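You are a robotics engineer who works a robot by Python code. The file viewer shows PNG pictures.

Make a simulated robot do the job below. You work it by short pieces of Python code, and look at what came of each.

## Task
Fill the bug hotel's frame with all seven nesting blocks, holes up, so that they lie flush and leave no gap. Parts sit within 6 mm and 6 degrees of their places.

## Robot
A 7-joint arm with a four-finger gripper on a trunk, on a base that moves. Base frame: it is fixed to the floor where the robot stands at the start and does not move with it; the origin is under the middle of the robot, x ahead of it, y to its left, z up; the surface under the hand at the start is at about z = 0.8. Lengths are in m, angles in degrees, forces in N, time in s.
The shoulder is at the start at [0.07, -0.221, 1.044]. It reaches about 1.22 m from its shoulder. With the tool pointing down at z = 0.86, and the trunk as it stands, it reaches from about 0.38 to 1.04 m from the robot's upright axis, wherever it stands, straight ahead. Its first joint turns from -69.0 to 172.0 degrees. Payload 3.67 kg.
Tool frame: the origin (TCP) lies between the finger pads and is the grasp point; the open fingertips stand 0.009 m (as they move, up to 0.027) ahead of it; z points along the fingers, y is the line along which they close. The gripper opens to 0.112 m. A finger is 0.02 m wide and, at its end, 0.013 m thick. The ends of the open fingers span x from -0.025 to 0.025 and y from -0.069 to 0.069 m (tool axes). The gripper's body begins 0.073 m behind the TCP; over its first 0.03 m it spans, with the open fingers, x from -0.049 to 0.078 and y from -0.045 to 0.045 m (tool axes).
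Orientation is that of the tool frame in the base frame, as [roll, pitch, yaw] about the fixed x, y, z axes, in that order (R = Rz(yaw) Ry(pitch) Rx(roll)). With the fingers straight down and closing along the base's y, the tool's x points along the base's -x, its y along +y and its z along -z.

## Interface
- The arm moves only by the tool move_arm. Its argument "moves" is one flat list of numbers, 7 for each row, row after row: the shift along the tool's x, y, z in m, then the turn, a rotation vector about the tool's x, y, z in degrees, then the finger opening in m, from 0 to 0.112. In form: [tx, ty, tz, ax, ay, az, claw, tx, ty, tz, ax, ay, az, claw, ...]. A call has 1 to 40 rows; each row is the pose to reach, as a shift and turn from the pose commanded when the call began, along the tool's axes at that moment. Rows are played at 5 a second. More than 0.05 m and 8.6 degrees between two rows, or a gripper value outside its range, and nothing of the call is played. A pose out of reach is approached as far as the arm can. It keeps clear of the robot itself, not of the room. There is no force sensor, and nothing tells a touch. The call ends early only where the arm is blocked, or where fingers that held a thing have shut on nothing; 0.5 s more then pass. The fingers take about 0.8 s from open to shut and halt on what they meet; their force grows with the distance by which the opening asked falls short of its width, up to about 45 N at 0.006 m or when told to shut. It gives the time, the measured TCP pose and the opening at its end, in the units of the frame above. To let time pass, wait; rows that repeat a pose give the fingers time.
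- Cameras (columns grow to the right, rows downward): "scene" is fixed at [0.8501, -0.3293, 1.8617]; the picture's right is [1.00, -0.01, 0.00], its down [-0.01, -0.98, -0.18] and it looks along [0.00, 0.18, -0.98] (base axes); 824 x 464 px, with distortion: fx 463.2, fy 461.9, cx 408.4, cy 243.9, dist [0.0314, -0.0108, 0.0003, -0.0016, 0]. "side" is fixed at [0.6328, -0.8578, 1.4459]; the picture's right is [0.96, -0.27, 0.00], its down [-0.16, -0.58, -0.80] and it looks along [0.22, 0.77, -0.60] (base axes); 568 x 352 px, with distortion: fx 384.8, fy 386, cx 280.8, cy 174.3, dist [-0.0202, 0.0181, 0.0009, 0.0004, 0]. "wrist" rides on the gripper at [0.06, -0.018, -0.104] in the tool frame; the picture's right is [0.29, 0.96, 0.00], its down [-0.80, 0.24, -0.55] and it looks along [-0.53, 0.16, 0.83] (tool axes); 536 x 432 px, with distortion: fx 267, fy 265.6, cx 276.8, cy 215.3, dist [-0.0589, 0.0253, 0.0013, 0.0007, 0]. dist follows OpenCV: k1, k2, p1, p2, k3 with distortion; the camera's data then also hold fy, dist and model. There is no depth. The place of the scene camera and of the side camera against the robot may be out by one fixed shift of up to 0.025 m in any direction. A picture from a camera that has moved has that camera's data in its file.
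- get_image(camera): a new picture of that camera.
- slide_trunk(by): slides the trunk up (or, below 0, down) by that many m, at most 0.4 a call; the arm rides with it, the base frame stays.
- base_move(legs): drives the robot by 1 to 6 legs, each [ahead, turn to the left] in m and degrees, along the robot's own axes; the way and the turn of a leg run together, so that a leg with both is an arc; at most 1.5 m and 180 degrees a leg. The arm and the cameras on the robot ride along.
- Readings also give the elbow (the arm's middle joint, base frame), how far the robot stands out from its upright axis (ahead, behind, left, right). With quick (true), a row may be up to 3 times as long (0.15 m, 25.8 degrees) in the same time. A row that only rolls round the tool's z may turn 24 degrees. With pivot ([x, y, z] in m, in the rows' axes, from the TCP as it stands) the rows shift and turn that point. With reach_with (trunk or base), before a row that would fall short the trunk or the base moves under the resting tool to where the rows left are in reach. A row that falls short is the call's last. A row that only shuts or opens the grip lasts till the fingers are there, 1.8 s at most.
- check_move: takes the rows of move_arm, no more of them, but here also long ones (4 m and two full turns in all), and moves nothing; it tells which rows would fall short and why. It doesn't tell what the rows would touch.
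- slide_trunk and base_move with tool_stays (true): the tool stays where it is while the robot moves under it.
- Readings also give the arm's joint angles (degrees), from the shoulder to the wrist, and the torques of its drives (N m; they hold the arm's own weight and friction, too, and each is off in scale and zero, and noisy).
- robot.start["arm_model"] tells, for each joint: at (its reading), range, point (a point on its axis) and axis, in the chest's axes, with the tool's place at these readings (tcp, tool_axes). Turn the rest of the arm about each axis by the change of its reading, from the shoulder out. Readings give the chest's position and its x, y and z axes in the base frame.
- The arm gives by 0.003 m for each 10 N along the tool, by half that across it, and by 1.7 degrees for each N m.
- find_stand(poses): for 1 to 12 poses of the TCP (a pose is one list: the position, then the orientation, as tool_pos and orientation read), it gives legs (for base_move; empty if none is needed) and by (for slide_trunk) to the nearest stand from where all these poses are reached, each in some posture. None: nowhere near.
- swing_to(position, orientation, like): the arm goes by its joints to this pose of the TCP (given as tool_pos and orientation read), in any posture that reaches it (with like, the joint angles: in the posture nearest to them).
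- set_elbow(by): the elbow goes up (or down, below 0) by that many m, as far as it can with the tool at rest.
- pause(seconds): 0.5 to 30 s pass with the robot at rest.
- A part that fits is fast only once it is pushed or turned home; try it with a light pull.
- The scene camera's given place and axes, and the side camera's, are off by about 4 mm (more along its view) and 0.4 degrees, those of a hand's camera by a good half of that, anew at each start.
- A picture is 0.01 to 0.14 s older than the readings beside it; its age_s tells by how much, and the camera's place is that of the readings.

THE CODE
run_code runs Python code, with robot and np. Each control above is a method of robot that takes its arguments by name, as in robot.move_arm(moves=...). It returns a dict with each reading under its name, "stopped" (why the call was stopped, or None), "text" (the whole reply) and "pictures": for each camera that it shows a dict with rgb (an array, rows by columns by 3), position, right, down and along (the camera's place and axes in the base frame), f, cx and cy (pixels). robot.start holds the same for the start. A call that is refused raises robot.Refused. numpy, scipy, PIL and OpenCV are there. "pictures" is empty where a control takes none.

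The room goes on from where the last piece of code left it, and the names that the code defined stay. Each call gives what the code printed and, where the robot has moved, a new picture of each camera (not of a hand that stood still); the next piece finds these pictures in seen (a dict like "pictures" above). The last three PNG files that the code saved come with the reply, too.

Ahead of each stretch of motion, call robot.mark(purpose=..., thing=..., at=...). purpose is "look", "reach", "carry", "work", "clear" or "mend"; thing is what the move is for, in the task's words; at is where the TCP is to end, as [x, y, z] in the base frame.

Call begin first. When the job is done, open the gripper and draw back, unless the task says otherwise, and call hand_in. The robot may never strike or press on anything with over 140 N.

Request:
begin()

```text
The code runs in /workdir/runs/start0.
clock: 0.0
tool_pos: [0.62, -0.1719, 1.1656]
orientation: [-179.9, 0.0, -180.0]
finger_gap: 0.1119
joint angles: [141.8, 43.2, 64.0, 107.6, 127.7, 91.7, -123.7]
joint torques: [36.07, -11.18, 15.18, -11.34, 0.38, 0.24, 0.09]
elbow: [0.3288, -0.5554, 1.3478]
trunk travel left (down, up): [-0.492, 0.348]
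robot x, y, heading: [-0.0005, -0.0027, 0.1]
stands out: [0.677, 0.28, 0.3, 0.647]
chest position: [0.0005, -0.0001, 1.0438]
chest axes: [[1.0, 0.0, -0.0002], [0.0, 1.0, 0.0004], [0.0002, -0.0004, 1.0]]
at 0 s; pictures: scene, wrist, side
```

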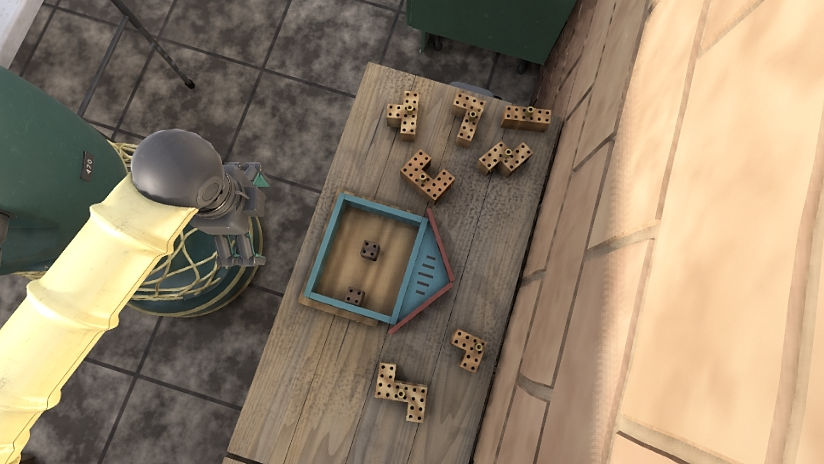

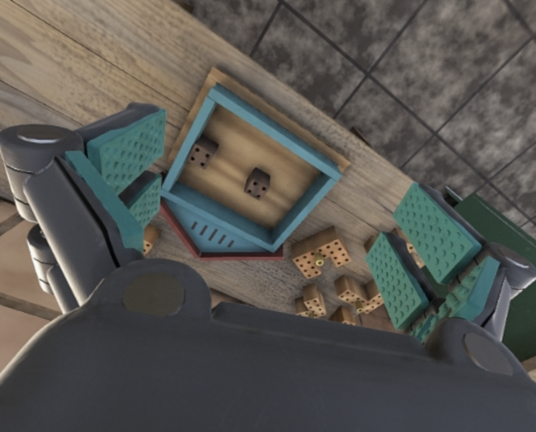

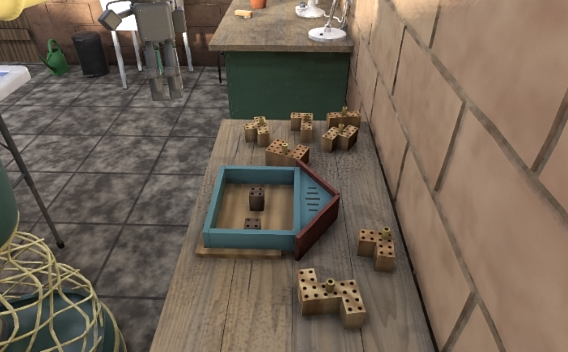

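```python
from PIL import Image
import cv2
S=robot.start
print(S.keys())
for k,v in S['pictures'].items():
    print(k,{a:b for a,b in v.items() if a!='rgb'})
print(S['arm_model'])
def crop(p,box,sc,name):
    im=Image.fromarray(p['rgb'] if isinstance(p,dict) else p).crop(box)
    im=im.resize((im.width*sc,im.height*sc),Image.BICUBIC); im.save(name)
P=S['pictures']
crop(P['scene'],(370,70,570,220),6,'a.png')
crop(P['scene'],(290,180,470,350),6,'b.png')
crop(P['scene'],(360,315,510,435),7,'c.png')
```

```text
dict_keys(['stopped', 'text', 'clock', 'tool_pos', 'orientation', 'finger_gap', 'joint angles', 'joint torques', 'elbow', 'trunk travel left (down, up)', 'robot x, y, heading', 'stands out', 'chest position', 'chest axes', 'pictures', 'arm_model'])
scene {'position': array([ 0.8501, -0.3293,  1.8617]), 'right': array([ 1.    , -0.0091,  0.    ]), 'down': array([-0.0089, -0.9833, -0.1818]), 'along': array([ 0.0016,  0.1818, -0.9833]), 'f': 463.2, 'cx': 408.4, 'cy': 243.9, 'fy': 461.9, 'dist': array([ 0.0314, -0.0108,  0.0003, -0.0016,  0.    ]), 'model': 'radial', 'age_s': 0.097}
wrist {'position': array([ 0.5607, -0.1895,  1.2699]), 'right': array([-2.888e-01,  9.574e-01,  8.000e-04]), 'down': array([0.7974, 0.2401, 0.5536]), 'along': array([ 0.5299,  0.1605, -0.8328]), 'f': 267.0, 'cx': 276.8, 'cy': 215.3, 'fy': 265.6, 'dist': array([-0.0589,  0.0253,  0.0013,  0.0007,  0.    ]), 'model': 'radial', 'age_s': 0.015}
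side {'position': array([ 0.6328, -0.8578,  1.4459]), 'right': array([ 0.963 , -0.2695,  0.    ]), 'down': array([-0.1623, -0.5801, -0.7982]), 'along': array([ 0.2151,  0.7687, -0.6024]), 'f': 384.8, 'cx': 280.8, 'cy': 174.3, 'fy': 386.0, 'dist': array([-0.0202,  0.0181,  0.0009,  0.0004,  0.    ]), 'model': 'radial', 'age_s': 0.112}
{'at': [141.84, 43.21, 64.05, 107.6, 127.67, 91.74, -123.69], 'range': [[-66.0, 170.0], [-23.0, 147.0], [-147.0, 147.0], [2.0, 144.0], [-164.0, 164.0], [-115.0, 115.0], [-172.0, 172.0]], 'point': [[0.0698, -0.1357, 0.0002], [0.0698, -0.221, 0.0002], [0.1401, -0.3278, 0.0896], [0.3304, -0.553, 0.3062], [0.4393, -0.4418, 0.3332], [0.6203, -0.1704, 0.343], [0.6203, -0.1704, 0.288]], 'axis': [[0.0, -1.0, 0.0004], [0.7864, -0.0003, -0.6177], [0.4502, -0.6844, 0.5734], [-0.522, 0.3193, 0.7909], [0.5544, 0.8317, 0.0302], [-0.8321, 0.5547, -0.0004], [0.0002, -0.0004, -1.0]], 'slides': [False, False, False, False, False, False, False], 'tcp': [0.6203, -0.1705, 0.1215], 'tool_axes': [[-1.0, 0.0, -0.0002], [0.0, 1.0, -0.0004], [0.0002, -0.0004, -1.0]]}
at 0 s; pictures: a.png, b.png, c.png
```

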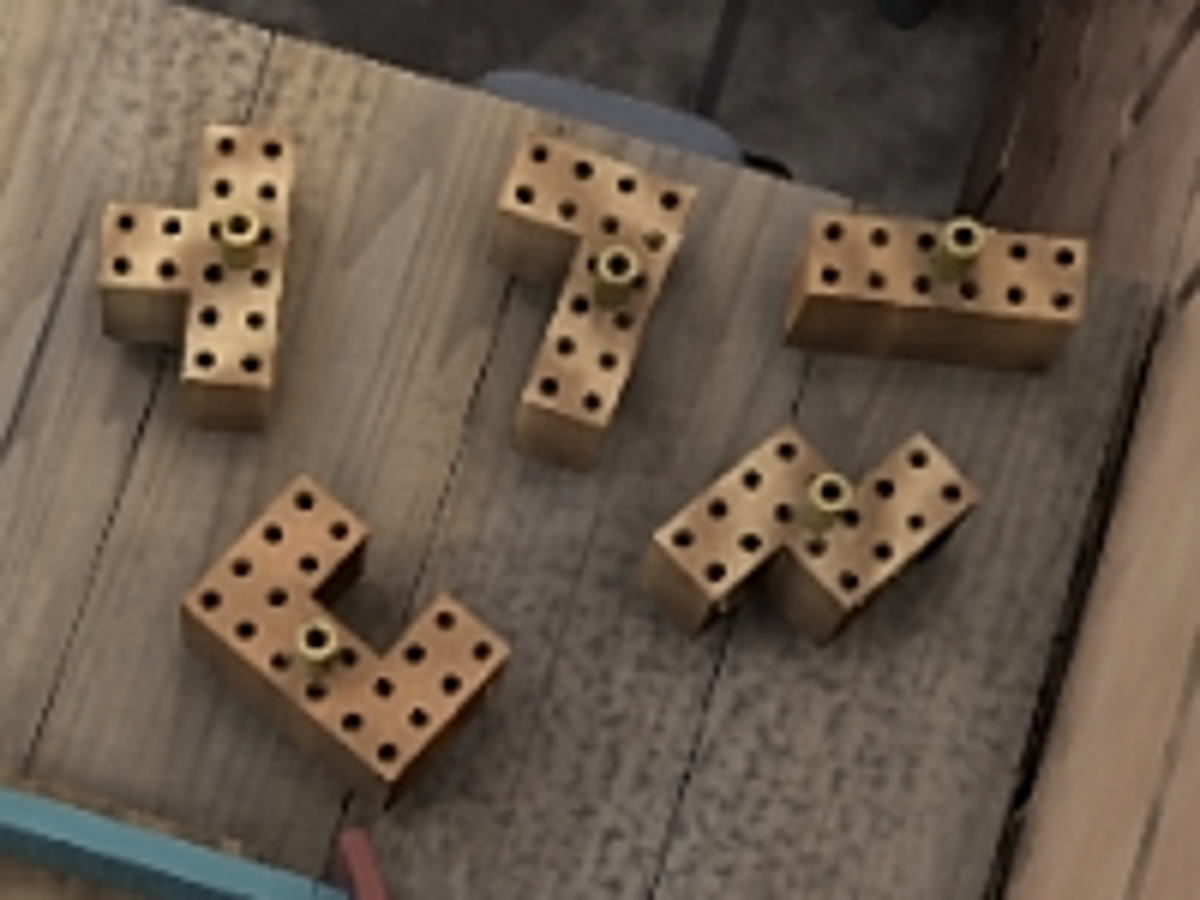

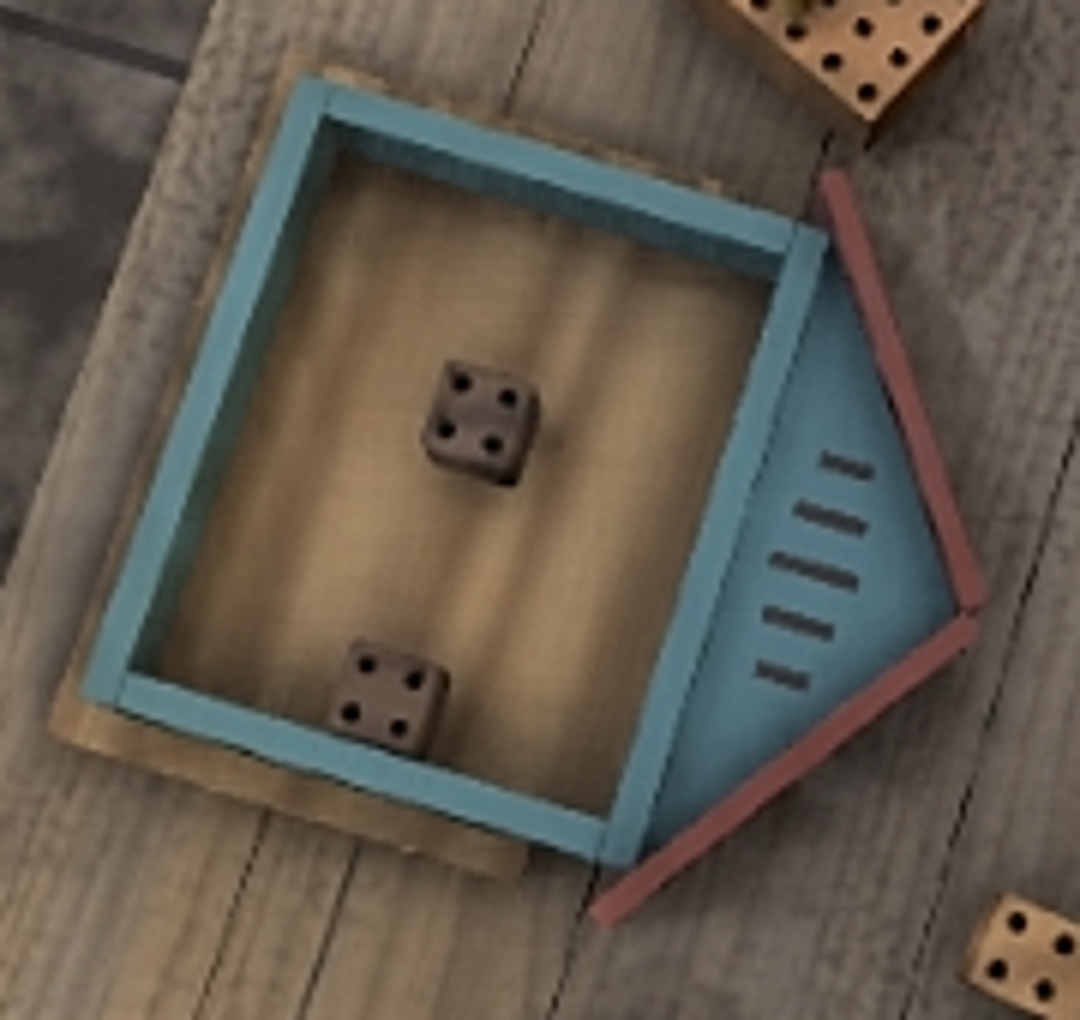

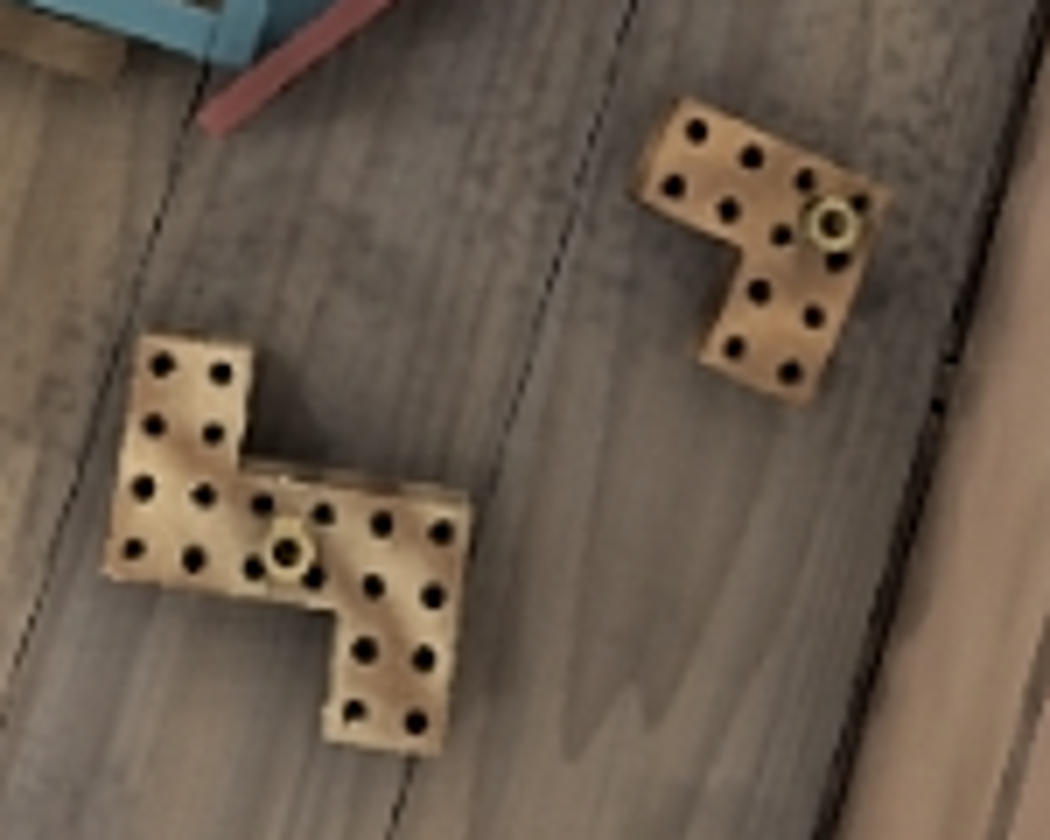

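```python
crop(P['side'],(230,95,380,185),8,'a.png')
crop(P['side'],(180,150,410,340),5,'b.png')
crop(P['wrist'],(130,55,430,345),4,'c.png')
```

```text
at 0 s; pictures: a.png, b.png, c.png
```

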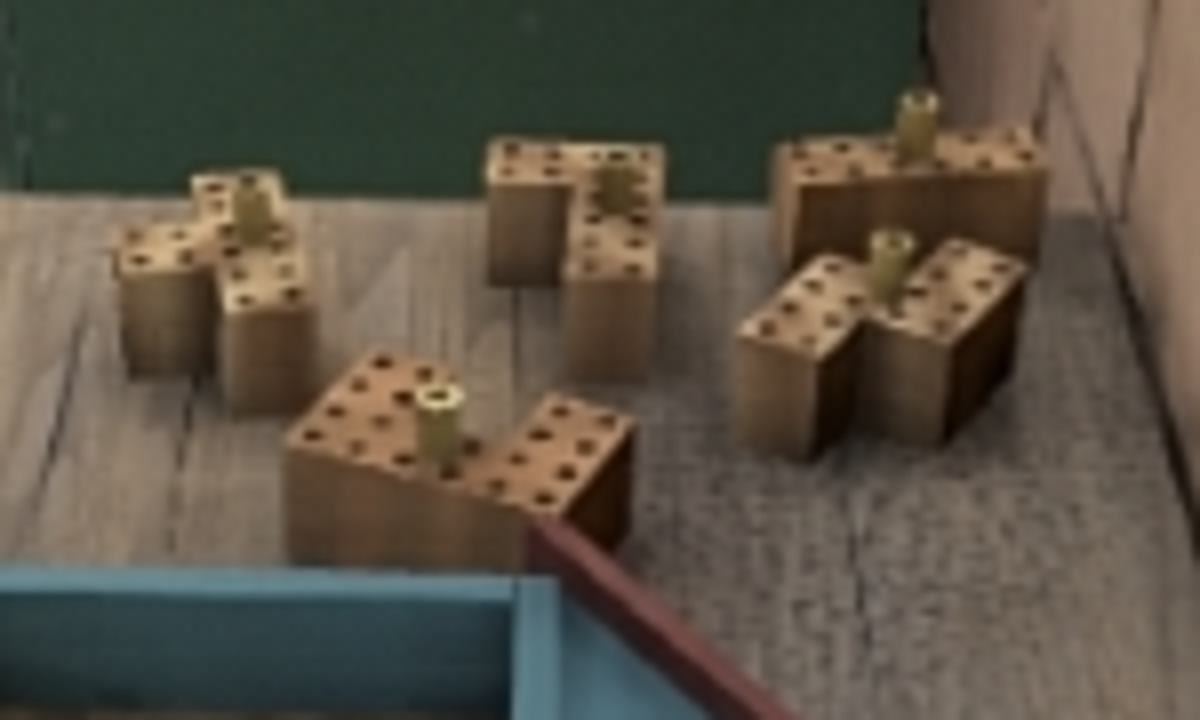

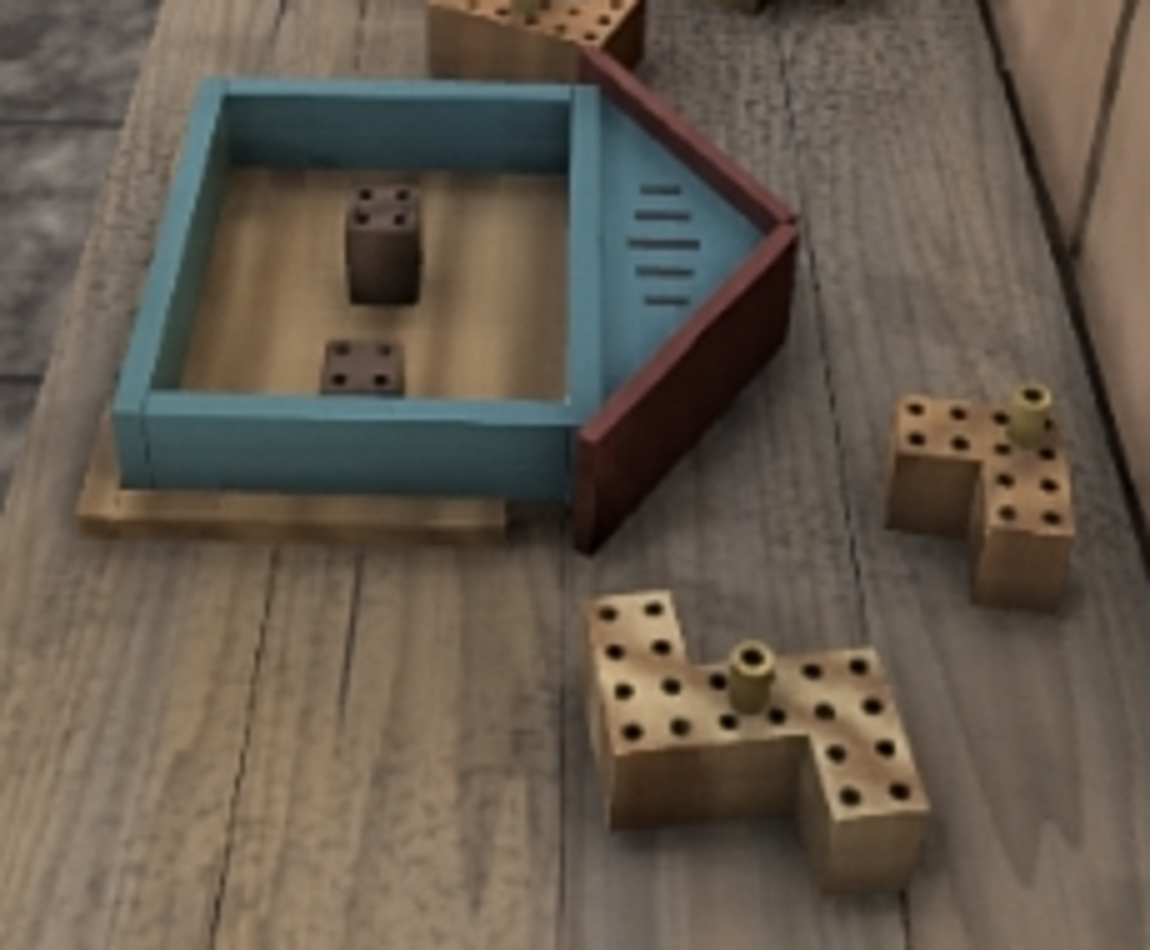

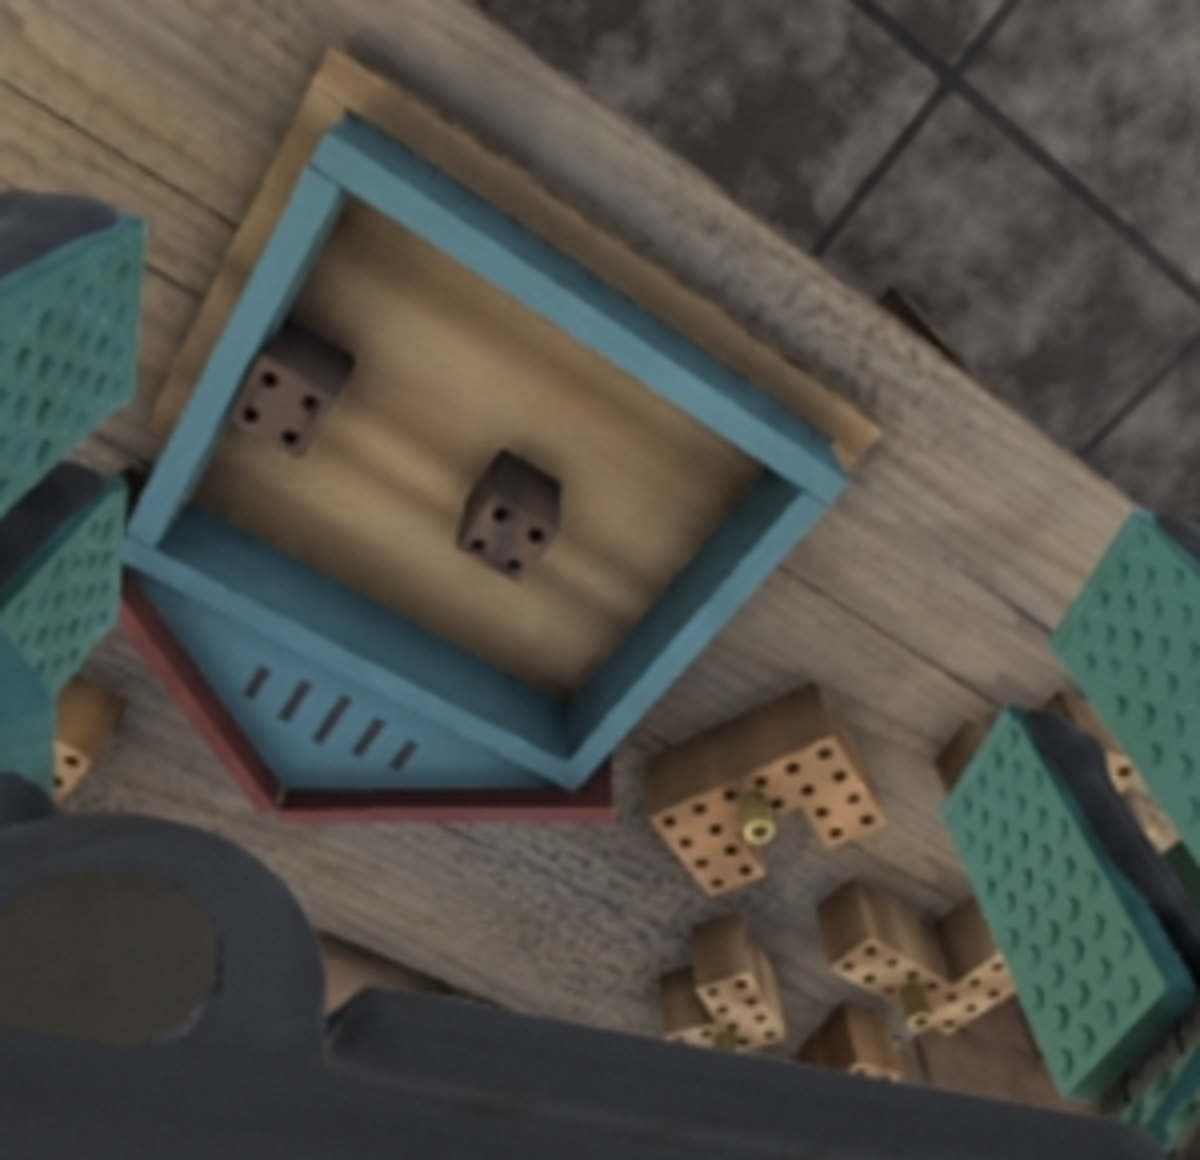

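```python
from scipy.spatial.transform import Rotation as Rot
from scipy.optimize import least_squares
np.set_printoptions(precision=4,suppress=True,linewidth=160)
class Cam:
    def __init__(s,p):
        s.t=np.array(p['position'],float)
        R=np.array([p['right'],p['down'],p['along']],float).T
        u,_,vt=np.linalg.svd(R); s.R=u@vt
        s.K=np.array([[p['f'],0,p['cx']],[0,p['fy'],p['cy']],[0,0,1.]]); s.d=np.array(p['dist'],float)
        s.rgb=p['rgb']
    def adj(s,dt,dr):
        import copy
        c=copy.copy(s); c.t=s.t+dt; c.R=Rot.from_rotvec(dr).as_matrix()@s.R; return c
    def proj(s,X):
        X=np.atleast_2d(X); Y=(X-s.t)@s.R
        x=Y[:,0]/Y[:,2];y=Y[:,1]/Y[:,2];r2=x*x+y*y;k1,k2,p1,p2,k3=s.d
        rad=1+k1*r2+k2*r2**2+k3*r2**3
        xd=x*rad+2*p1*x*y+p2*(r2+2*x*x); yd=y*rad+p1*(r2+2*y*y)+2*p2*x*y
        return np.c_[xd*s.K[0,0]+s.K[0,2],yd*s.K[1,1]+s.K[1,2]]
    def ray(s,uv):
        uv=np.atleast_2d(np.array(uv,float))
        n=cv2.undistortPointsIter(uv.reshape(-1,1,2),s.K,s.d,None,None,(cv2.TERM_CRITERIA_COUNT,40,0)).reshape(-1,2)
        d=np.c_[n,np.ones(len(n))]@s.R.T
        return d/np.linalg.norm(d,axis=1)[:,None]
    def plane(s,uv,z):
        d=s.ray(uv); return s.t+d*((z-s.t[2])/d[:,2])[:,None]
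def tri(obs):
    A=np.zeros((3,3));b=np.zeros(3)
    for c,uv in obs:
        d=c.ray(uv)[0];M=np.eye(3)-np.outer(d,d);A+=M;b+=M@c.t
    X=np.linalg.solve(A,b)
    return X,[np.round(c.proj(X)[0]-uv,1) for c,uv in obs]
C0={k:Cam(v) for k,v in P.items()}
def un(pt,box,sc): return np.array([box[0]+(pt[0]+.5)/sc-.5,box[1]+(pt[1]+.5)/sc-.5])
sc_=lambda p:un(p,(290,180),6); si_=lambda p:un(p,(180,150),5); wr_=lambda p:un(p,(130,55),4)
pts={'outerNL':((303,77),(203,79),(848,482)),'outerNR':((82,697),(114,412),(330,133)),'outerFR':((632,866),(601,424),(122,556)),'outerFL':((829,234),(598,87),(572,790)),
'h1':((461,383),(366,194),(537,535)),'h2':((508,398),(403,195),(514,565)),'h3':((492,443),(400,219),(478,544)),'h4':((445,429),(362,218),(501,514)),
'g1':((367,664),(343,349),(311,403)),'g2':((414,679),(385,350),(290,437)),'g3':((399,727),(382,379),(250,414)),'g4':((350,712),(339,378),(269,380))}
for k,(a,b,c) in pts.items():
    o=[(C0['scene'],sc_(a)),(C0['side'],si_(b)),(C0['wrist'],wr_(c))]
    print(k,tri(o[:2]),tri([o[0],o[2]])[0],tri(o[1:])[0])
# average several pictures
AV={}
for k in C0:
    ims=[robot.get_image(camera=k)['pictures'][k]['rgb'].astype(float) for i in range(6)]
    AV[k]=np.mean(ims,0); print(k,np.std(ims,0).mean())
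```

```text
outerNL (array([ 0.6999, -0.0239,  0.8556]), [array([0.4, 0.1]), array([-0.3, -0. ])]) [ 0.7036 -0.0349  0.882 ] [ 0.7044 -0.0337  0.8653]
outerNR (array([ 0.6263, -0.2559,  0.8572]), [array([0.9, 0.2]), array([-1. , -0.1])]) [ 0.6326 -0.2568  0.8913] [ 0.6334 -0.2613  0.8633]
outerFR (array([ 0.8233, -0.3182,  0.8572]), [array([0.9, 0.3]), array([-0.9, -0.1])]) [ 0.8227 -0.3164  0.8796] [ 0.8284 -0.3208  0.8631]
outerFL (array([ 0.8969, -0.0867,  0.8558]), [array([0.6, 0.2]), array([-0.6, -0.1])]) [ 0.8944 -0.0945  0.8795] [ 0.8983 -0.0963  0.8669]
h1 (array([ 0.7609, -0.1422,  0.8574]), [array([0.7, 0.2]), array([-0.7, -0.1])]) [ 0.7615 -0.1488  0.8851] [ 0.7652 -0.1502  0.8666]
h2 (array([ 0.778 , -0.148 ,  0.8575]), [array([0.7, 0.2]), array([-0.6, -0.1])]) [ 0.7783 -0.1542  0.8843] [ 0.782  -0.1559  0.8669]
h3 (array([ 0.7724, -0.1647,  0.8572]), [array([0.8, 0.2]), array([-0.7, -0.1])]) [ 0.7726 -0.1707  0.885 ] [ 0.7765 -0.1731  0.867 ]
h4 (array([ 0.7552, -0.1594,  0.8574]), [array([0.7, 0.2]), array([-0.7, -0.1])]) [ 0.756  -0.1654  0.886 ] [ 0.7597 -0.1672  0.8667]
g1 (array([ 0.728 , -0.2452,  0.8578]), [array([0.8, 0.2]), array([-0.8, -0.1])]) [ 0.7299 -0.2473  0.8874] [ 0.7335 -0.2514  0.8661]
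g2 (array([ 0.7453, -0.251 ,  0.8581]), [array([0.9, 0.3]), array([-0.9, -0.1])]) [ 0.7462 -0.2528  0.8869] [ 0.7505 -0.2572  0.8664]
g3 (array([ 0.7401, -0.2681,  0.8581]), [array([0.9, 0.3]), array([-1. , -0.1])]) [ 0.7413 -0.2692  0.8864] [ 0.7454 -0.2741  0.8662]
g4 (array([ 0.7224, -0.2625,  0.858 ]), [array([0.9, 0.3]), array([-0.9, -0.1])]) [ 0.7245 -0.2638  0.8889] [ 0.7283 -0.2687  0.8665]
scene 0.6712050398072625
wrist 3.433367644632269
side 0.6868186515226209
at 0 s; pictures: none, as the robot has not moved
```

```python
from scipy import ndimage as ndi
from PIL import ImageDraw
for k in C0: C0[k].rgb=AV[k]
def rectify(c,cen,z,half,res=0.0004,yaw=0):
    hx,hy=half if hasattr(half,'__len__') else (half,half)
    nx=int(2*hx/res);ny=int(2*hy/res)
    a,b=np.meshgrid((np.arange(nx)-nx/2)*res,-(np.arange(ny)-ny/2)*res)
    cs,sn=np.cos(np.radians(yaw)),np.sin(np.radians(yaw))
    X=np.c_[(cen[0]+cs*a-sn*b).ravel(),(cen[1]+sn*a+cs*b).ravel(),np.full(a.size,z)]
    uv=c.proj(X).reshape(ny,nx,2).astype(np.float32)
    return np.clip(cv2.remap(c.rgb.astype(np.float32),uv[...,0],uv[...,1],cv2.INTER_CUBIC),0,255).astype(np.uint8)
im=Image.fromarray(rectify(C0['scene'],(0.9,-0.13),0.845,(0.35,0.42),0.0007))
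d=ImageDraw.Draw(im)
for x in np.arange(0.6,1.25,0.1):
    u=(x-0.9)/0.0007+im.width/2; d.line([(u,0),(u,im.height)],fill=(255,255,255)); d.text((u+2,2),'%.1f'%x)
for y in np.arange(-0.5,0.3,0.1):
    v=-(y+0.13)/0.0007+im.height/2; d.line([(0,v),(im.width,v)],fill=(255,255,255)); d.text((2,v+2),'%.1f'%y)
im.save('a.png')
Image.fromarray(AV['wrist'].astype(np.uint8)).resize((1340,1080),Image.BICUBIC).save('b.png')
```

```text
at 0 s; pictures: a.png, b.png
```

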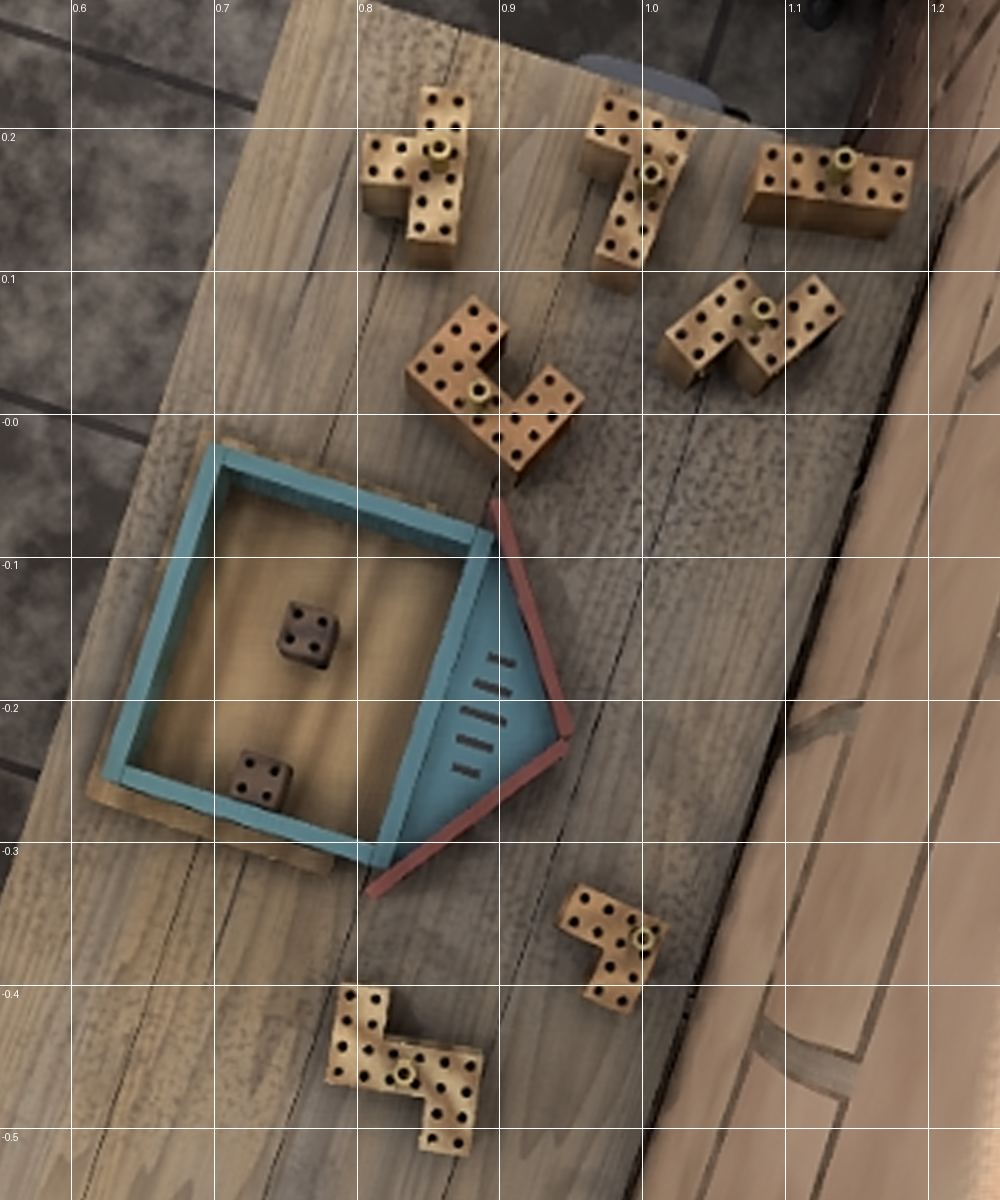

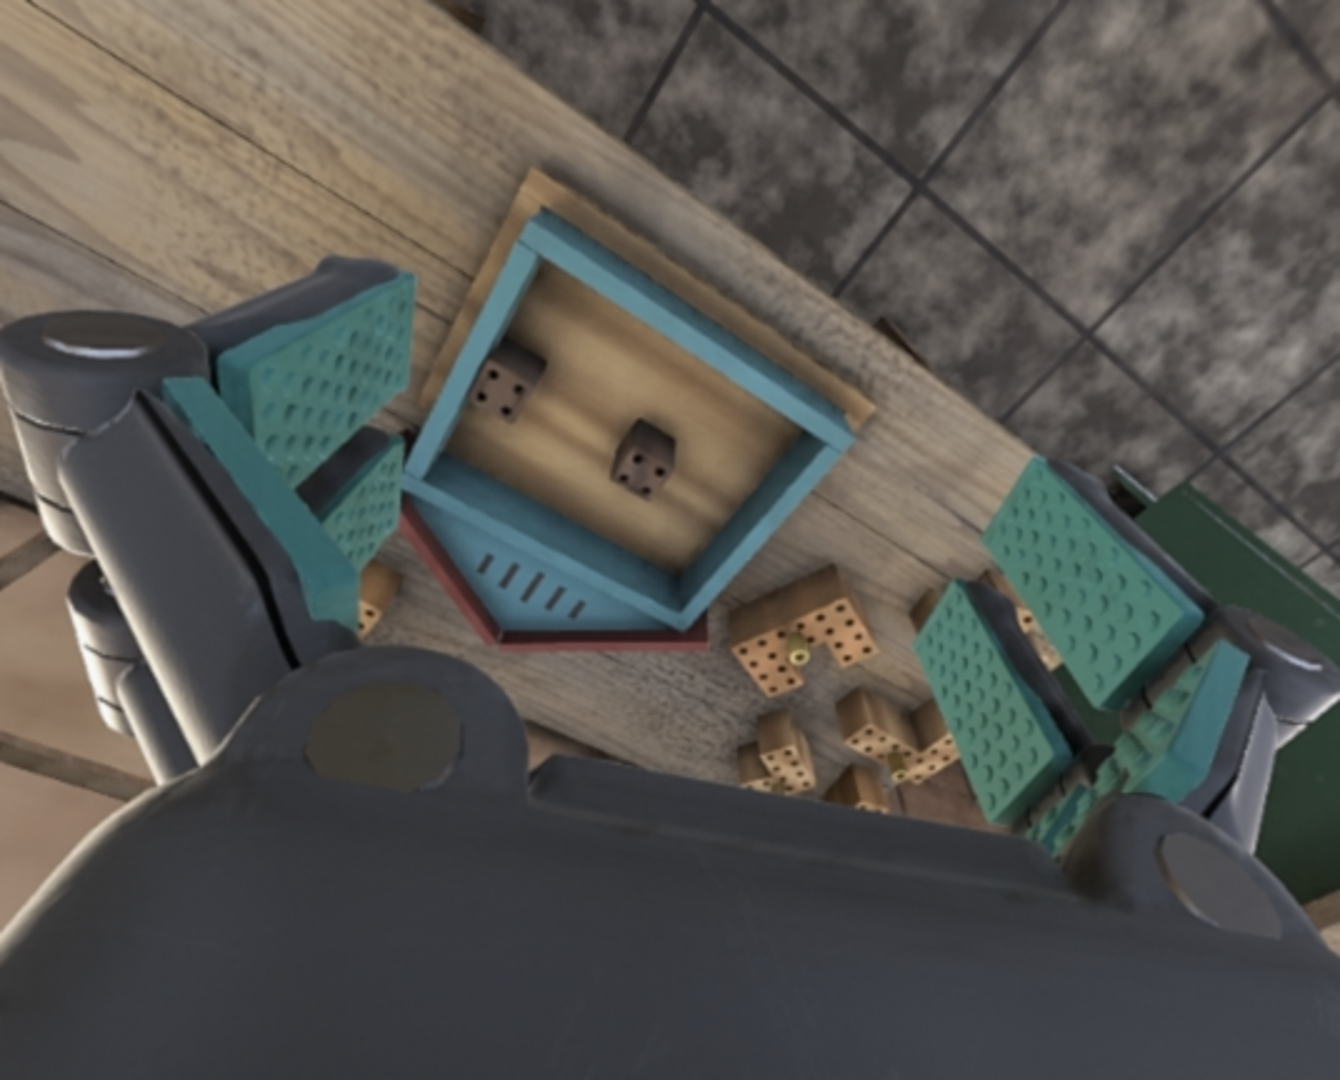

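```python
SH={'T':[(0,1),(0,0),(0,-1),(-1,0)],'L':[(0,-1),(0,0),(0,1),(-1,1)],'I':[(-1,0),(0,0),(1,0)],
'S':[(0,.5),(-1,.5),(0,-.5),(1,-.5)],'U':[(-1,0),(0,0),(1,0),(-1,1),(1,1)],'V':[(0,0),(-1,0),(0,-1)],'Z':[(-1,1),(-1,0),(0,0),(1,0),(1,-1)]}
free={(i,j) for i in range(5) for j in range(6)}-{(2,0),(2,3)}
def r2(a): a=np.radians(a); return np.array([[np.cos(a),-np.sin(a)],[np.sin(a),np.cos(a)]])
pl={}
for n,cs in SH.items():
    L=[];sn=set()
    for a in (0,90,-90,180):
        q=np.array(cs)@r2(a).T
        for f in free:
            o=np.array(f)-q[0]
            s=frozenset(tuple(int(round(v)) for v in p) for p in q+o)
            if s<=free and s not in sn: sn.add(s);L.append((s,a,tuple(np.round(o,1))))
    pl[n]=L
sols=[]
def rec(rem,left,cur):
    if not left: sols.append(dict(cur));return
    c=min(rem)
    for n in left:
        for s,a,o in pl[n]:
            if c in s and s<=rem: rec(rem-s,left-{n},cur+[(n,(s,a,o))])
rec(frozenset(free),frozenset(SH),[])
print(len(sols))
for s in sols:
    for j in range(5,-1,-1): print(' '.join(next((n for n in s if (i,j) in s[n][0]),'#') for i in range(5)))
    print({n:(s[n][1],tuple(map(float,s[n][2]))) for n in s})
```

```text
1
L L L V V
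L U U U V
I U # U T
I Z Z T T
I Z S S T
Z Z # S S
{'Z': (90, (1.0, 1.0)), 'I': (90, (0.0, 2.0)), 'L': (90, (1.0, 5.0)), 'U': (180, (2.0, 4.0)), 'S': (0, (3.0, 0.5)), 'T': (0, (4.0, 2.0)), 'V': (0, (4.0, 5.0))}
at 0 s; pictures: none, as the robot has not moved
```

```python
SH['F']=[(0,-2.5),(0,0.5)]   # fixed posts, about the frame's centre
def holes(n): return np.array([(c[0]+a,c[1]+b) for c in SH[n] for a in(-.25,.25) for b in(-.25,.25)])
def hole_xyz(n,pose,z,p=0.036,h=None):
    if h is None: h=p/4
    q=np.array([(c[0]*p+a*h,c[1]*p+b*h) for c in SH[n] for a in(-1,1) for b in(-1,1)])
    q=q@r2(pose[2]).T+np.array(pose[:2]); return np.c_[q,np.full(len(q),z)]
def blob(c,X,rad=0.0068,search=0.0):
    # fit a dark blurred disc near the projection of X (disc lies in a level plane)
    g=c.rgb.astype(float).mean(2)
    uv=c.proj(np.array([X,X+[1e-3,0,0],X+[0,1e-3,0]])); J=(uv[1:]-uv[0]).T/1e-3; Ji=np.linalg.inv(J)
    u0=uv[0].copy(); R=int(np.abs(J).sum(1).max()*rad)+3
    for it in range(3):
        if not(R<u0[0]<g.shape[1]-R-1 and R<u0[1]<g.shape[0]-R-1): return None
        uu,vv=np.meshgrid(np.arange(int(u0[0])-R,int(u0[0])+R+2),np.arange(int(u0[1])-R,int(u0[1])+R+2))
        pp=np.c_[uu.ravel(),vv.ravel()]
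        m=(np.linalg.norm((pp-u0)@Ji.T,axis=1)<rad)|(np.linalg.norm(pp-u0,axis=1)<1.6)
        pp=pp[m]; val=g[pp[:,1],pp[:,0]]
        if len(val)<8: return None
        def f(x):
            d=pp-x[:2]; w=d@Ji.T; r=np.linalg.norm(w,axis=1)+1e-9
            gr=np.linalg.norm((w/r[:,None])@Ji,axis=1)+1e-12
            s=1/(1+np.exp(np.clip((r-x[4]*1e-3)/gr/x[5],-30,30)))
            return np.r_[(x[2]+x[6]*w[:,0]/rad+x[7]*w[:,1]/rad)*(1-x[3]*s)-val,(x[4]-3.4)*5,(x[5]-.45)*30,x[6]*.5,x[7]*.5]
        wt=np.clip(np.percentile(val,60)-val,0,None)**2+1e-9
        ui=(pp*wt[:,None]).sum(0)/wt.sum() if it==0 else u0
        o=least_squares(f,[*ui,np.percentile(val,80),.8,3.4,.45,0,0],max_nfev=30)
        mv=np.linalg.norm(o.x[:2]-u0); u0=o.x[:2]
        if mv<0.25: break
    return dict(uv=u0,bg=o.x[2],con=o.x[3],r=o.x[4],rms=np.sqrt(np.mean(o.fun[:-4]**2))/max(o.x[2],1),off=Ji@(u0-uv[0]))
def fit2d(A,B):
    a=A-A.mean(0);b=B-B.mean(0)
    th=np.degrees(np.arctan2((a[:,0]*b[:,1]-a[:,1]*b[:,0]).sum(),(a*b).sum()))
    s=((a@r2(th).T)*b).sum()/(a*a).sum()
    t=B.mean(0)-s*r2(th)@A.mean(0)
    return t,th,s,np.linalg.norm(s*A@r2(th).T+t-B,axis=1)
def good(b,mo=0.006): return b is not None and b['con']>.45 and b['con']<1.6 and b['rms']<.075 and 2.4<b['r']<4.6 and np.linalg.norm(b['off'])<mo and b['bg']>35
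def detect(c,n,pose,z,p=0.036,its=2,verbose=True):
    H=holes(n)
    for it in range(its):
        X=hole_xyz(n,pose,z,p); bs=[blob(c,x) for x in X]
        idx=np.array([i for i,b in enumerate(bs) if good(b)])
        if len(idx)<3: return None
        uv=np.array([bs[i]['uv'] for i in idx])
        while True:
            t,th,s,e=fit2d(H[idx],c.plane(uv,z)[:,:2])
            if e.max()>max(0.0005,2.8*np.median(e)) and len(idx)>3:
                k=e.argmax(); idx=np.delete(idx,k);uv=np.delete(uv,k,0)
            else: break
        pose=(*t,th);p=s
    if verbose: print(n,len(idx),'/',len(H),np.array(pose),'pitch %.2f'%(s*1e3),'res %.2f'%(e.mean()*1e3),'r %.2f'%np.mean([bs[i]['r'] for i in idx]))
    return dict(idx=idx,uv=uv,pose=pose,p=s)
def seed(c,n,pairs,z):
    t,th,s,e=fit2d(np.array([a for a,b in pairs],float),c.plane([b for a,b in pairs],z)[:,:2]); return (*t,th),z,s
a_=lambda p:un(p,(370,70),6); c_=lambda p:un(p,(360,315),7); sa_=lambda p:un(p,(230,95),8)
seeds={'scene':{'T':[((-.25,1.25),a_((226,146))),((.25,-1.25),a_((250,363))),((-1.25,.25),a_((125,221)))],
'L':[((-1.25,1.25),a_((540,154))),((.25,-1.25),a_((592,401)))],'I':[((-1.25,.25),a_((833,232))),((1.25,-.25),a_((1062,300)))],
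'S':[((-1.25,.75),a_((682,539))),((1.25,-.75),a_((951,492)))],'U':[((-1.25,1.25),a_((304,500))),((1.25,-.25),a_((387,751)))],
'V':[((-1.25,.25),c_((696,131))),((.25,-1.25),c_((790,371)))],'Z':[((-1.25,1.25),c_((161,363))),((1.25,-1.25),c_((415,721)))],
'F':[((-.25,.75),sc_((461,383))),((.25,-2.75),sc_((399,727)))]},
'side':{'T':[((-.25,-1.25),sa_((245,300))),((.25,-1.25),sa_((292,294))),((-1.25,-.25),sa_((139,260))),((-.25,1.25),sa_((213,187)))],
'L':[((-1.25,1.25),sa_((513,149))),((.25,-1.25),sa_((634,268)))],'I':[((-1.25,.25),sa_((799,153))),((1.25,-.25),sa_((1025,156)))],
'S':[((-1.25,.75),sa_((765,327))),((1.25,-.75),sa_((1002,266)))],'U':[((-1.25,1.25),sa_((380,361))),((1.25,-.25),sa_((545,498)))],
'V':[((-1.25,.25),si_((915,409))),((.25,-1.25),si_((1052,517)))],'Z':[((-1.25,1.25),si_((607,613))),((1.25,-1.25),si_((899,791)))],
'F':[((-.25,.75),si_((366,194))),((.25,-2.75),si_((382,379)))]},
'wrist':{'F':[((-.25,.75),wr_((537,535))),((.25,-2.75),wr_((250,414)))],'U':[((-1.25,-.25),wr_((825,753))),((1.25,1.25),wr_((716,882)))]}}
D0={}
for k in seeds:
    print(k)
    for n,pr in seeds[k].items():
        D0[k,n]=detect(C0[k],n,*seed(C0[k],n,pr,0.857 if n=='F' else 0.85))
```

```text
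scene
T 14 / 16 [ 0.8569  0.1726 -5.8633] pitch 35.96 res 0.13 r 3.49
L 13 / 16 [  1.001    0.1552 -21.4404] pitch 35.86 res 0.16 r 3.52
I 10 / 12 [ 1.1327  0.1648 -7.3111] pitch 36.04 res 0.18 r 3.53
S 13 / 16 [ 1.0775  0.063  40.4348] pitch 35.90 res 0.21 r 3.60
U 18 / 20 [  0.8839   0.0073 -42.4104] pitch 36.01 res 0.22 r 3.53
V 8 / 12 [  0.9956  -0.3658 -25.1183] pitch 35.92 res 0.22 r 3.50
Z 15 / 20 [ 0.8329 -0.4575 -8.9909] pitch 36.09 res 0.20 r 3.47
F 7 / 8 [  0.7595  -0.1703 -17.8045] pitch 36.12 res 0.08 r 3.19
side
T 12 / 16 [ 0.8548  0.1667 -3.9546] pitch 35.05 res 1.04 r 2.99
L 10 / 16 [  0.9998   0.15   -22.1988] pitch 35.71 res 1.81 r 2.96
I 5 / 12 [ 1.1295  0.1606 -7.4968] pitch 36.00 res 1.72 r 3.11
S 9 / 16 [ 1.0758  0.059  41.6228] pitch 35.71 res 1.17 r 3.29
U 19 / 20 [  0.8836   0.0026 -42.0678] pitch 35.67 res 0.50 r 3.12
V 10 / 12 [  0.9977  -0.3671 -24.4596] pitch 35.78 res 0.18 r 3.40
Z 17 / 20 [ 0.8366 -0.4595 -8.5731] pitch 35.77 res 0.16 r 3.48
F 5 / 8 [  0.7624  -0.1713 -17.4905] pitch 35.88 res 0.31 r 3.06
wrist
F 8 / 8 [  0.7765  -0.1772 -17.3877] pitch 36.36 res 0.18 r 2.90
U 19 / 20 [  0.8979   0.0025 -41.8258] pitch 36.10 res 0.18 r 3.05
at 0 s; pictures: none, as the robot has not moved
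```

```python
def Rt(r): return Rot.from_euler('xyz',r['orientation'],degrees=True).as_matrix()
# observations: list of dict(kind, cam, view id, inst (name,state), idx, uv, sig)
OBS=[];INST={};VIEWS={}
for (k,n),d in D0.items():
    if k=='side' and n in 'TLIS': continue
    OBS.append(dict(kind=k,view=k+'0',inst=(n,'t'),idx=d['idx'],uv=d['uv'],sig=0.15)); VIEWS[k+'0']=C0[k]
    if k=='scene': INST[n,'t']=np.array(d['pose'])
G=dict(shift=np.zeros(3),scene=np.zeros(6),side=np.zeros(6),wrist=np.zeros(6),zt=np.array([0.85]),zf=np.array([0.857]),zp=np.array([0.857]),p=np.array([0.036]))
VN={}
def camfix(kind,c,G_=None,vn=None):
    G_=G_ or G
    e=G_[kind]; dt=c.R@e[:3]; dr=c.R@e[3:]
    if kind!='wrist': return c.adj(dt+G_['shift'],dr)
    if vn is not None: dt=dt+vn[:3]; dr=dr+vn[3:]
    return c.adj(dt,dr)
def BA(verbose=True):
    global COV,KEYS
    for o in OBS:
        if o['kind']=='wrist' and o['view'] not in VN: VN[o['view']]=np.zeros(6)
    keys=[(G,k) for k in G]+[(INST,k) for k in INST]+[(VN,k) for k in VN]
    x0=np.concatenate([d[k] for d,k in keys]); sl=np.cumsum([0]+[len(d[k]) for d,k in keys])
    def put(x):
        for i,(d,k) in enumerate(keys): d[k]=x[sl[i]:sl[i+1]].copy()
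    rd=np.radians
    def f(x,det=False):
        put(x); r=[];cc={}
        for o in OBS:
            if o['view'] not in cc: cc[o['view']]=camfix(o['kind'],VIEWS[o['view']],G,VN.get(o['view']))
            n,st=o['inst']; z=G['zf'][0] if n=='F' else (G['zp'][0] if st.startswith('p') else G['zt'][0])
            r.append(((cc[o['view']].proj(hole_xyz(n,INST[n,st],z,G['p'][0])[o['idx']])-o['uv'])/o['sig']).ravel())
        if det: return r
        r+= [G['shift']/0.012,G['scene']/[.003,.003,.005,rd(.3),rd(.3),rd(.3)],G['side']/[.003,.003,.005,rd(.3),rd(.3),rd(.3)],G['wrist']/[.0017,.0017,.003,rd(.2),rd(.2),rd(.2)],(G['p']-.036)/.0004,(G['zp']-G['zf'])/.003]
        r+= [v/[.0005,.0005,.0005,rd(.07),rd(.07),rd(.07)] for v in VN.values()]
        return np.concatenate(r)
    o=least_squares(f,x0,x_scale='jac',loss='soft_l1',f_scale=2,max_nfev=40); rr=f(o.x,True)
    COV=np.linalg.inv(o.jac.T@o.jac); sd=np.sqrt(np.diag(COV))
    if verbose:
        for i,(d,k) in enumerate(keys): print(k,d[k],'+-',sd[sl[i]:sl[i+1]])
        print([(a['view'],a['inst'][0],round(float(np.sqrt((r**2).mean())*a['sig']),2)) for a,r in zip(OBS,rr)])
BA()
cs,ci,cw=[camfix(k,C0[k],vn=VN.get(k+'0')) for k in('scene','side','wrist')]
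print('knob tops')
for n,o in {'Z':[(cs,c_((286,551))),(ci,si_((751,657)))],'V':[(cs,c_((832,223))),(ci,si_((1032,395)))],'U':[(cs,a_((316,638))),(ci,sa_((439,396))),(cw,wr_((759,831)))],'I':[(cs,a_((963,235))),(ci,sa_((919,99)))],'S':[(cs,a_((830,491))),(ci,sa_((892,240)))]}.items(): print(n,tri(o),INST[n,'t'])
for k,(a,b,c) in list(pts.items())[:4]: print(k,tri([(cs,sc_(a)),(ci,si_(b)),(cw,wr_(c))]))
print('roof',tri([(cs,sc_((600,916))),(ci,si_((588,434)))]),tri([(cs,sc_((834,174))),(ci,si_((589,53))),(cw,wr_((612,815)))]))
F=INST['F','t']
Image.fromarray(np.hstack([rectify(c,F,G['zf'][0],(0.12,0.14),0.0004,F[2]) for c in (cs,ci,cw)])).save('a.png')
Z=INST['Z','t'];U=INST['U','t']
Image.fromarray(np.vstack([np.hstack([rectify(c,Z,G['zt'][0],0.09,0.0003,Z[2]) for c in (cs,ci)]),np.hstack([rectify(c,U,G['zt'][0],0.09,0.0003,U[2]) for c in (cs,cw)])])).save('b.png')
```

```text
shift [ 0.0106 -0.007   0.002 ] +- [0.0037 0.004  0.0041]
scene [ 0.0013  0.0008  0.0011  0.0013  0.0016 -0.007 ] +- [0.0026 0.0027 0.0036 0.0018 0.0026 0.0026]
side [-0.0007 -0.0006 -0.0008  0.0016  0.0011 -0.0001] +- [0.0025 0.0028 0.0035 0.0008 0.0023 0.002 ]
wrist [ 0.0002 -0.0001 -0.0002  0.0011 -0.0009  0.0012] +- [0.0017 0.0017 0.0029 0.0023 0.0026 0.0025]
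zt [0.8508] +- [0.0039]
zf [0.8611] +- [0.0038]
zp [0.8611] +- [0.0048]
p [0.036] +- [0.0002]
('T', 't') [ 0.8683  0.1667 -5.467 ] +- [0.0031 0.0032 0.2249]
('L', 't') [  1.0127   0.1503 -21.06  ] +- [0.0037 0.0032 0.2144]
('I', 't') [ 1.1446  0.1611 -6.8634] +- [0.0044 0.0034 0.259 ]
('S', 't') [ 1.0899  0.0587 40.8631] +- [0.004  0.0029 0.2222]
('U', 't') [  0.8965   0.0014 -41.9987] +- [0.0031 0.0026 0.1751]
('V', 't') [  1.0106  -0.371  -24.643 ] +- [0.0036 0.0026 0.2342]
('Z', 't') [ 0.8485 -0.4639 -8.6285] +- [0.003  0.0027 0.1754]
('F', 't') [  0.7735  -0.1777 -17.4595] +- [0.0027 0.0021 0.1714]
wrist0 [-0.      0.     -0.     -0.      0.0001 -0.0002] +- [0.0005 0.0005 0.0005 0.0012 0.0012 0.0012]
[('scene0', 'T', 0.05), ('scene0', 'L', 0.06), ('scene0', 'I', 0.06), ('scene0', 'S', 0.07), ('scene0', 'U', 0.08), ('scene0', 'V', 0.08), ('scene0', 'Z', 0.08), ('scene0', 'F', 0.04), ('side0', 'U', 0.1), ('side0', 'V', 0.06), ('side0', 'Z', 0.07), ('side0', 'F', 0.09), ('wrist0', 'F', 0.08), ('wrist0', 'U', 0.06)]
knob tops
Z (array([ 0.8483, -0.4636,  0.8748]), [array([-0., -0.]), array([0., 0.])]) [ 0.8485 -0.4639 -8.6285]
V (array([ 1.0105, -0.3708,  0.8747]), [array([0., 0.]), array([-0., -0.])]) [  1.0106  -0.371  -24.643 ]
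U (array([0.8967, 0.0016, 0.8745]), [array([0.1, 0. ]), array([-0.1, -0. ]), array([ 0., -0.])]) [  0.8965   0.0014 -41.9987]
I (array([1.1446, 0.1613, 0.8757]), [array([0.1, 0. ]), array([-0.1, -0. ])]) [ 1.1446  0.1611 -6.8634]
S (array([1.0898, 0.0587, 0.8753]), [array([0., 0.]), array([-0., -0.])]) [ 1.0899  0.0587 40.8631]
outerNL (array([ 0.7118, -0.0308,  0.8597]), [array([-0.2, -0.5]), array([0. , 0.1]), array([-0.6,  0. ])])
outerNR (array([ 0.6389, -0.2622,  0.8596]), [array([-0. , -0.5]), array([-0.1,  0.2]), array([-0.6,  0.1])])
outerFR (array([ 0.8366, -0.3232,  0.8584]), [array([ 0.2, -0.4]), array([-0.2,  0.1]), array([-0.5, -0.1])])
outerFL (array([ 0.9091, -0.0933,  0.8601]), [array([0.3, 0.2]), array([-0.2, -0.1]), array([ 0.1, -0.1])])
roof (array([ 0.8252, -0.3413,  0.874 ]), [array([-0.1, -0. ]), array([0.1, 0. ])]) (array([ 0.9111, -0.0721,  0.8682]), [array([0.4, 0. ]), array([-0.1, -0.5]), array([-0.2, -0.7])])
at 0 s; pictures: a.png, b.png
```

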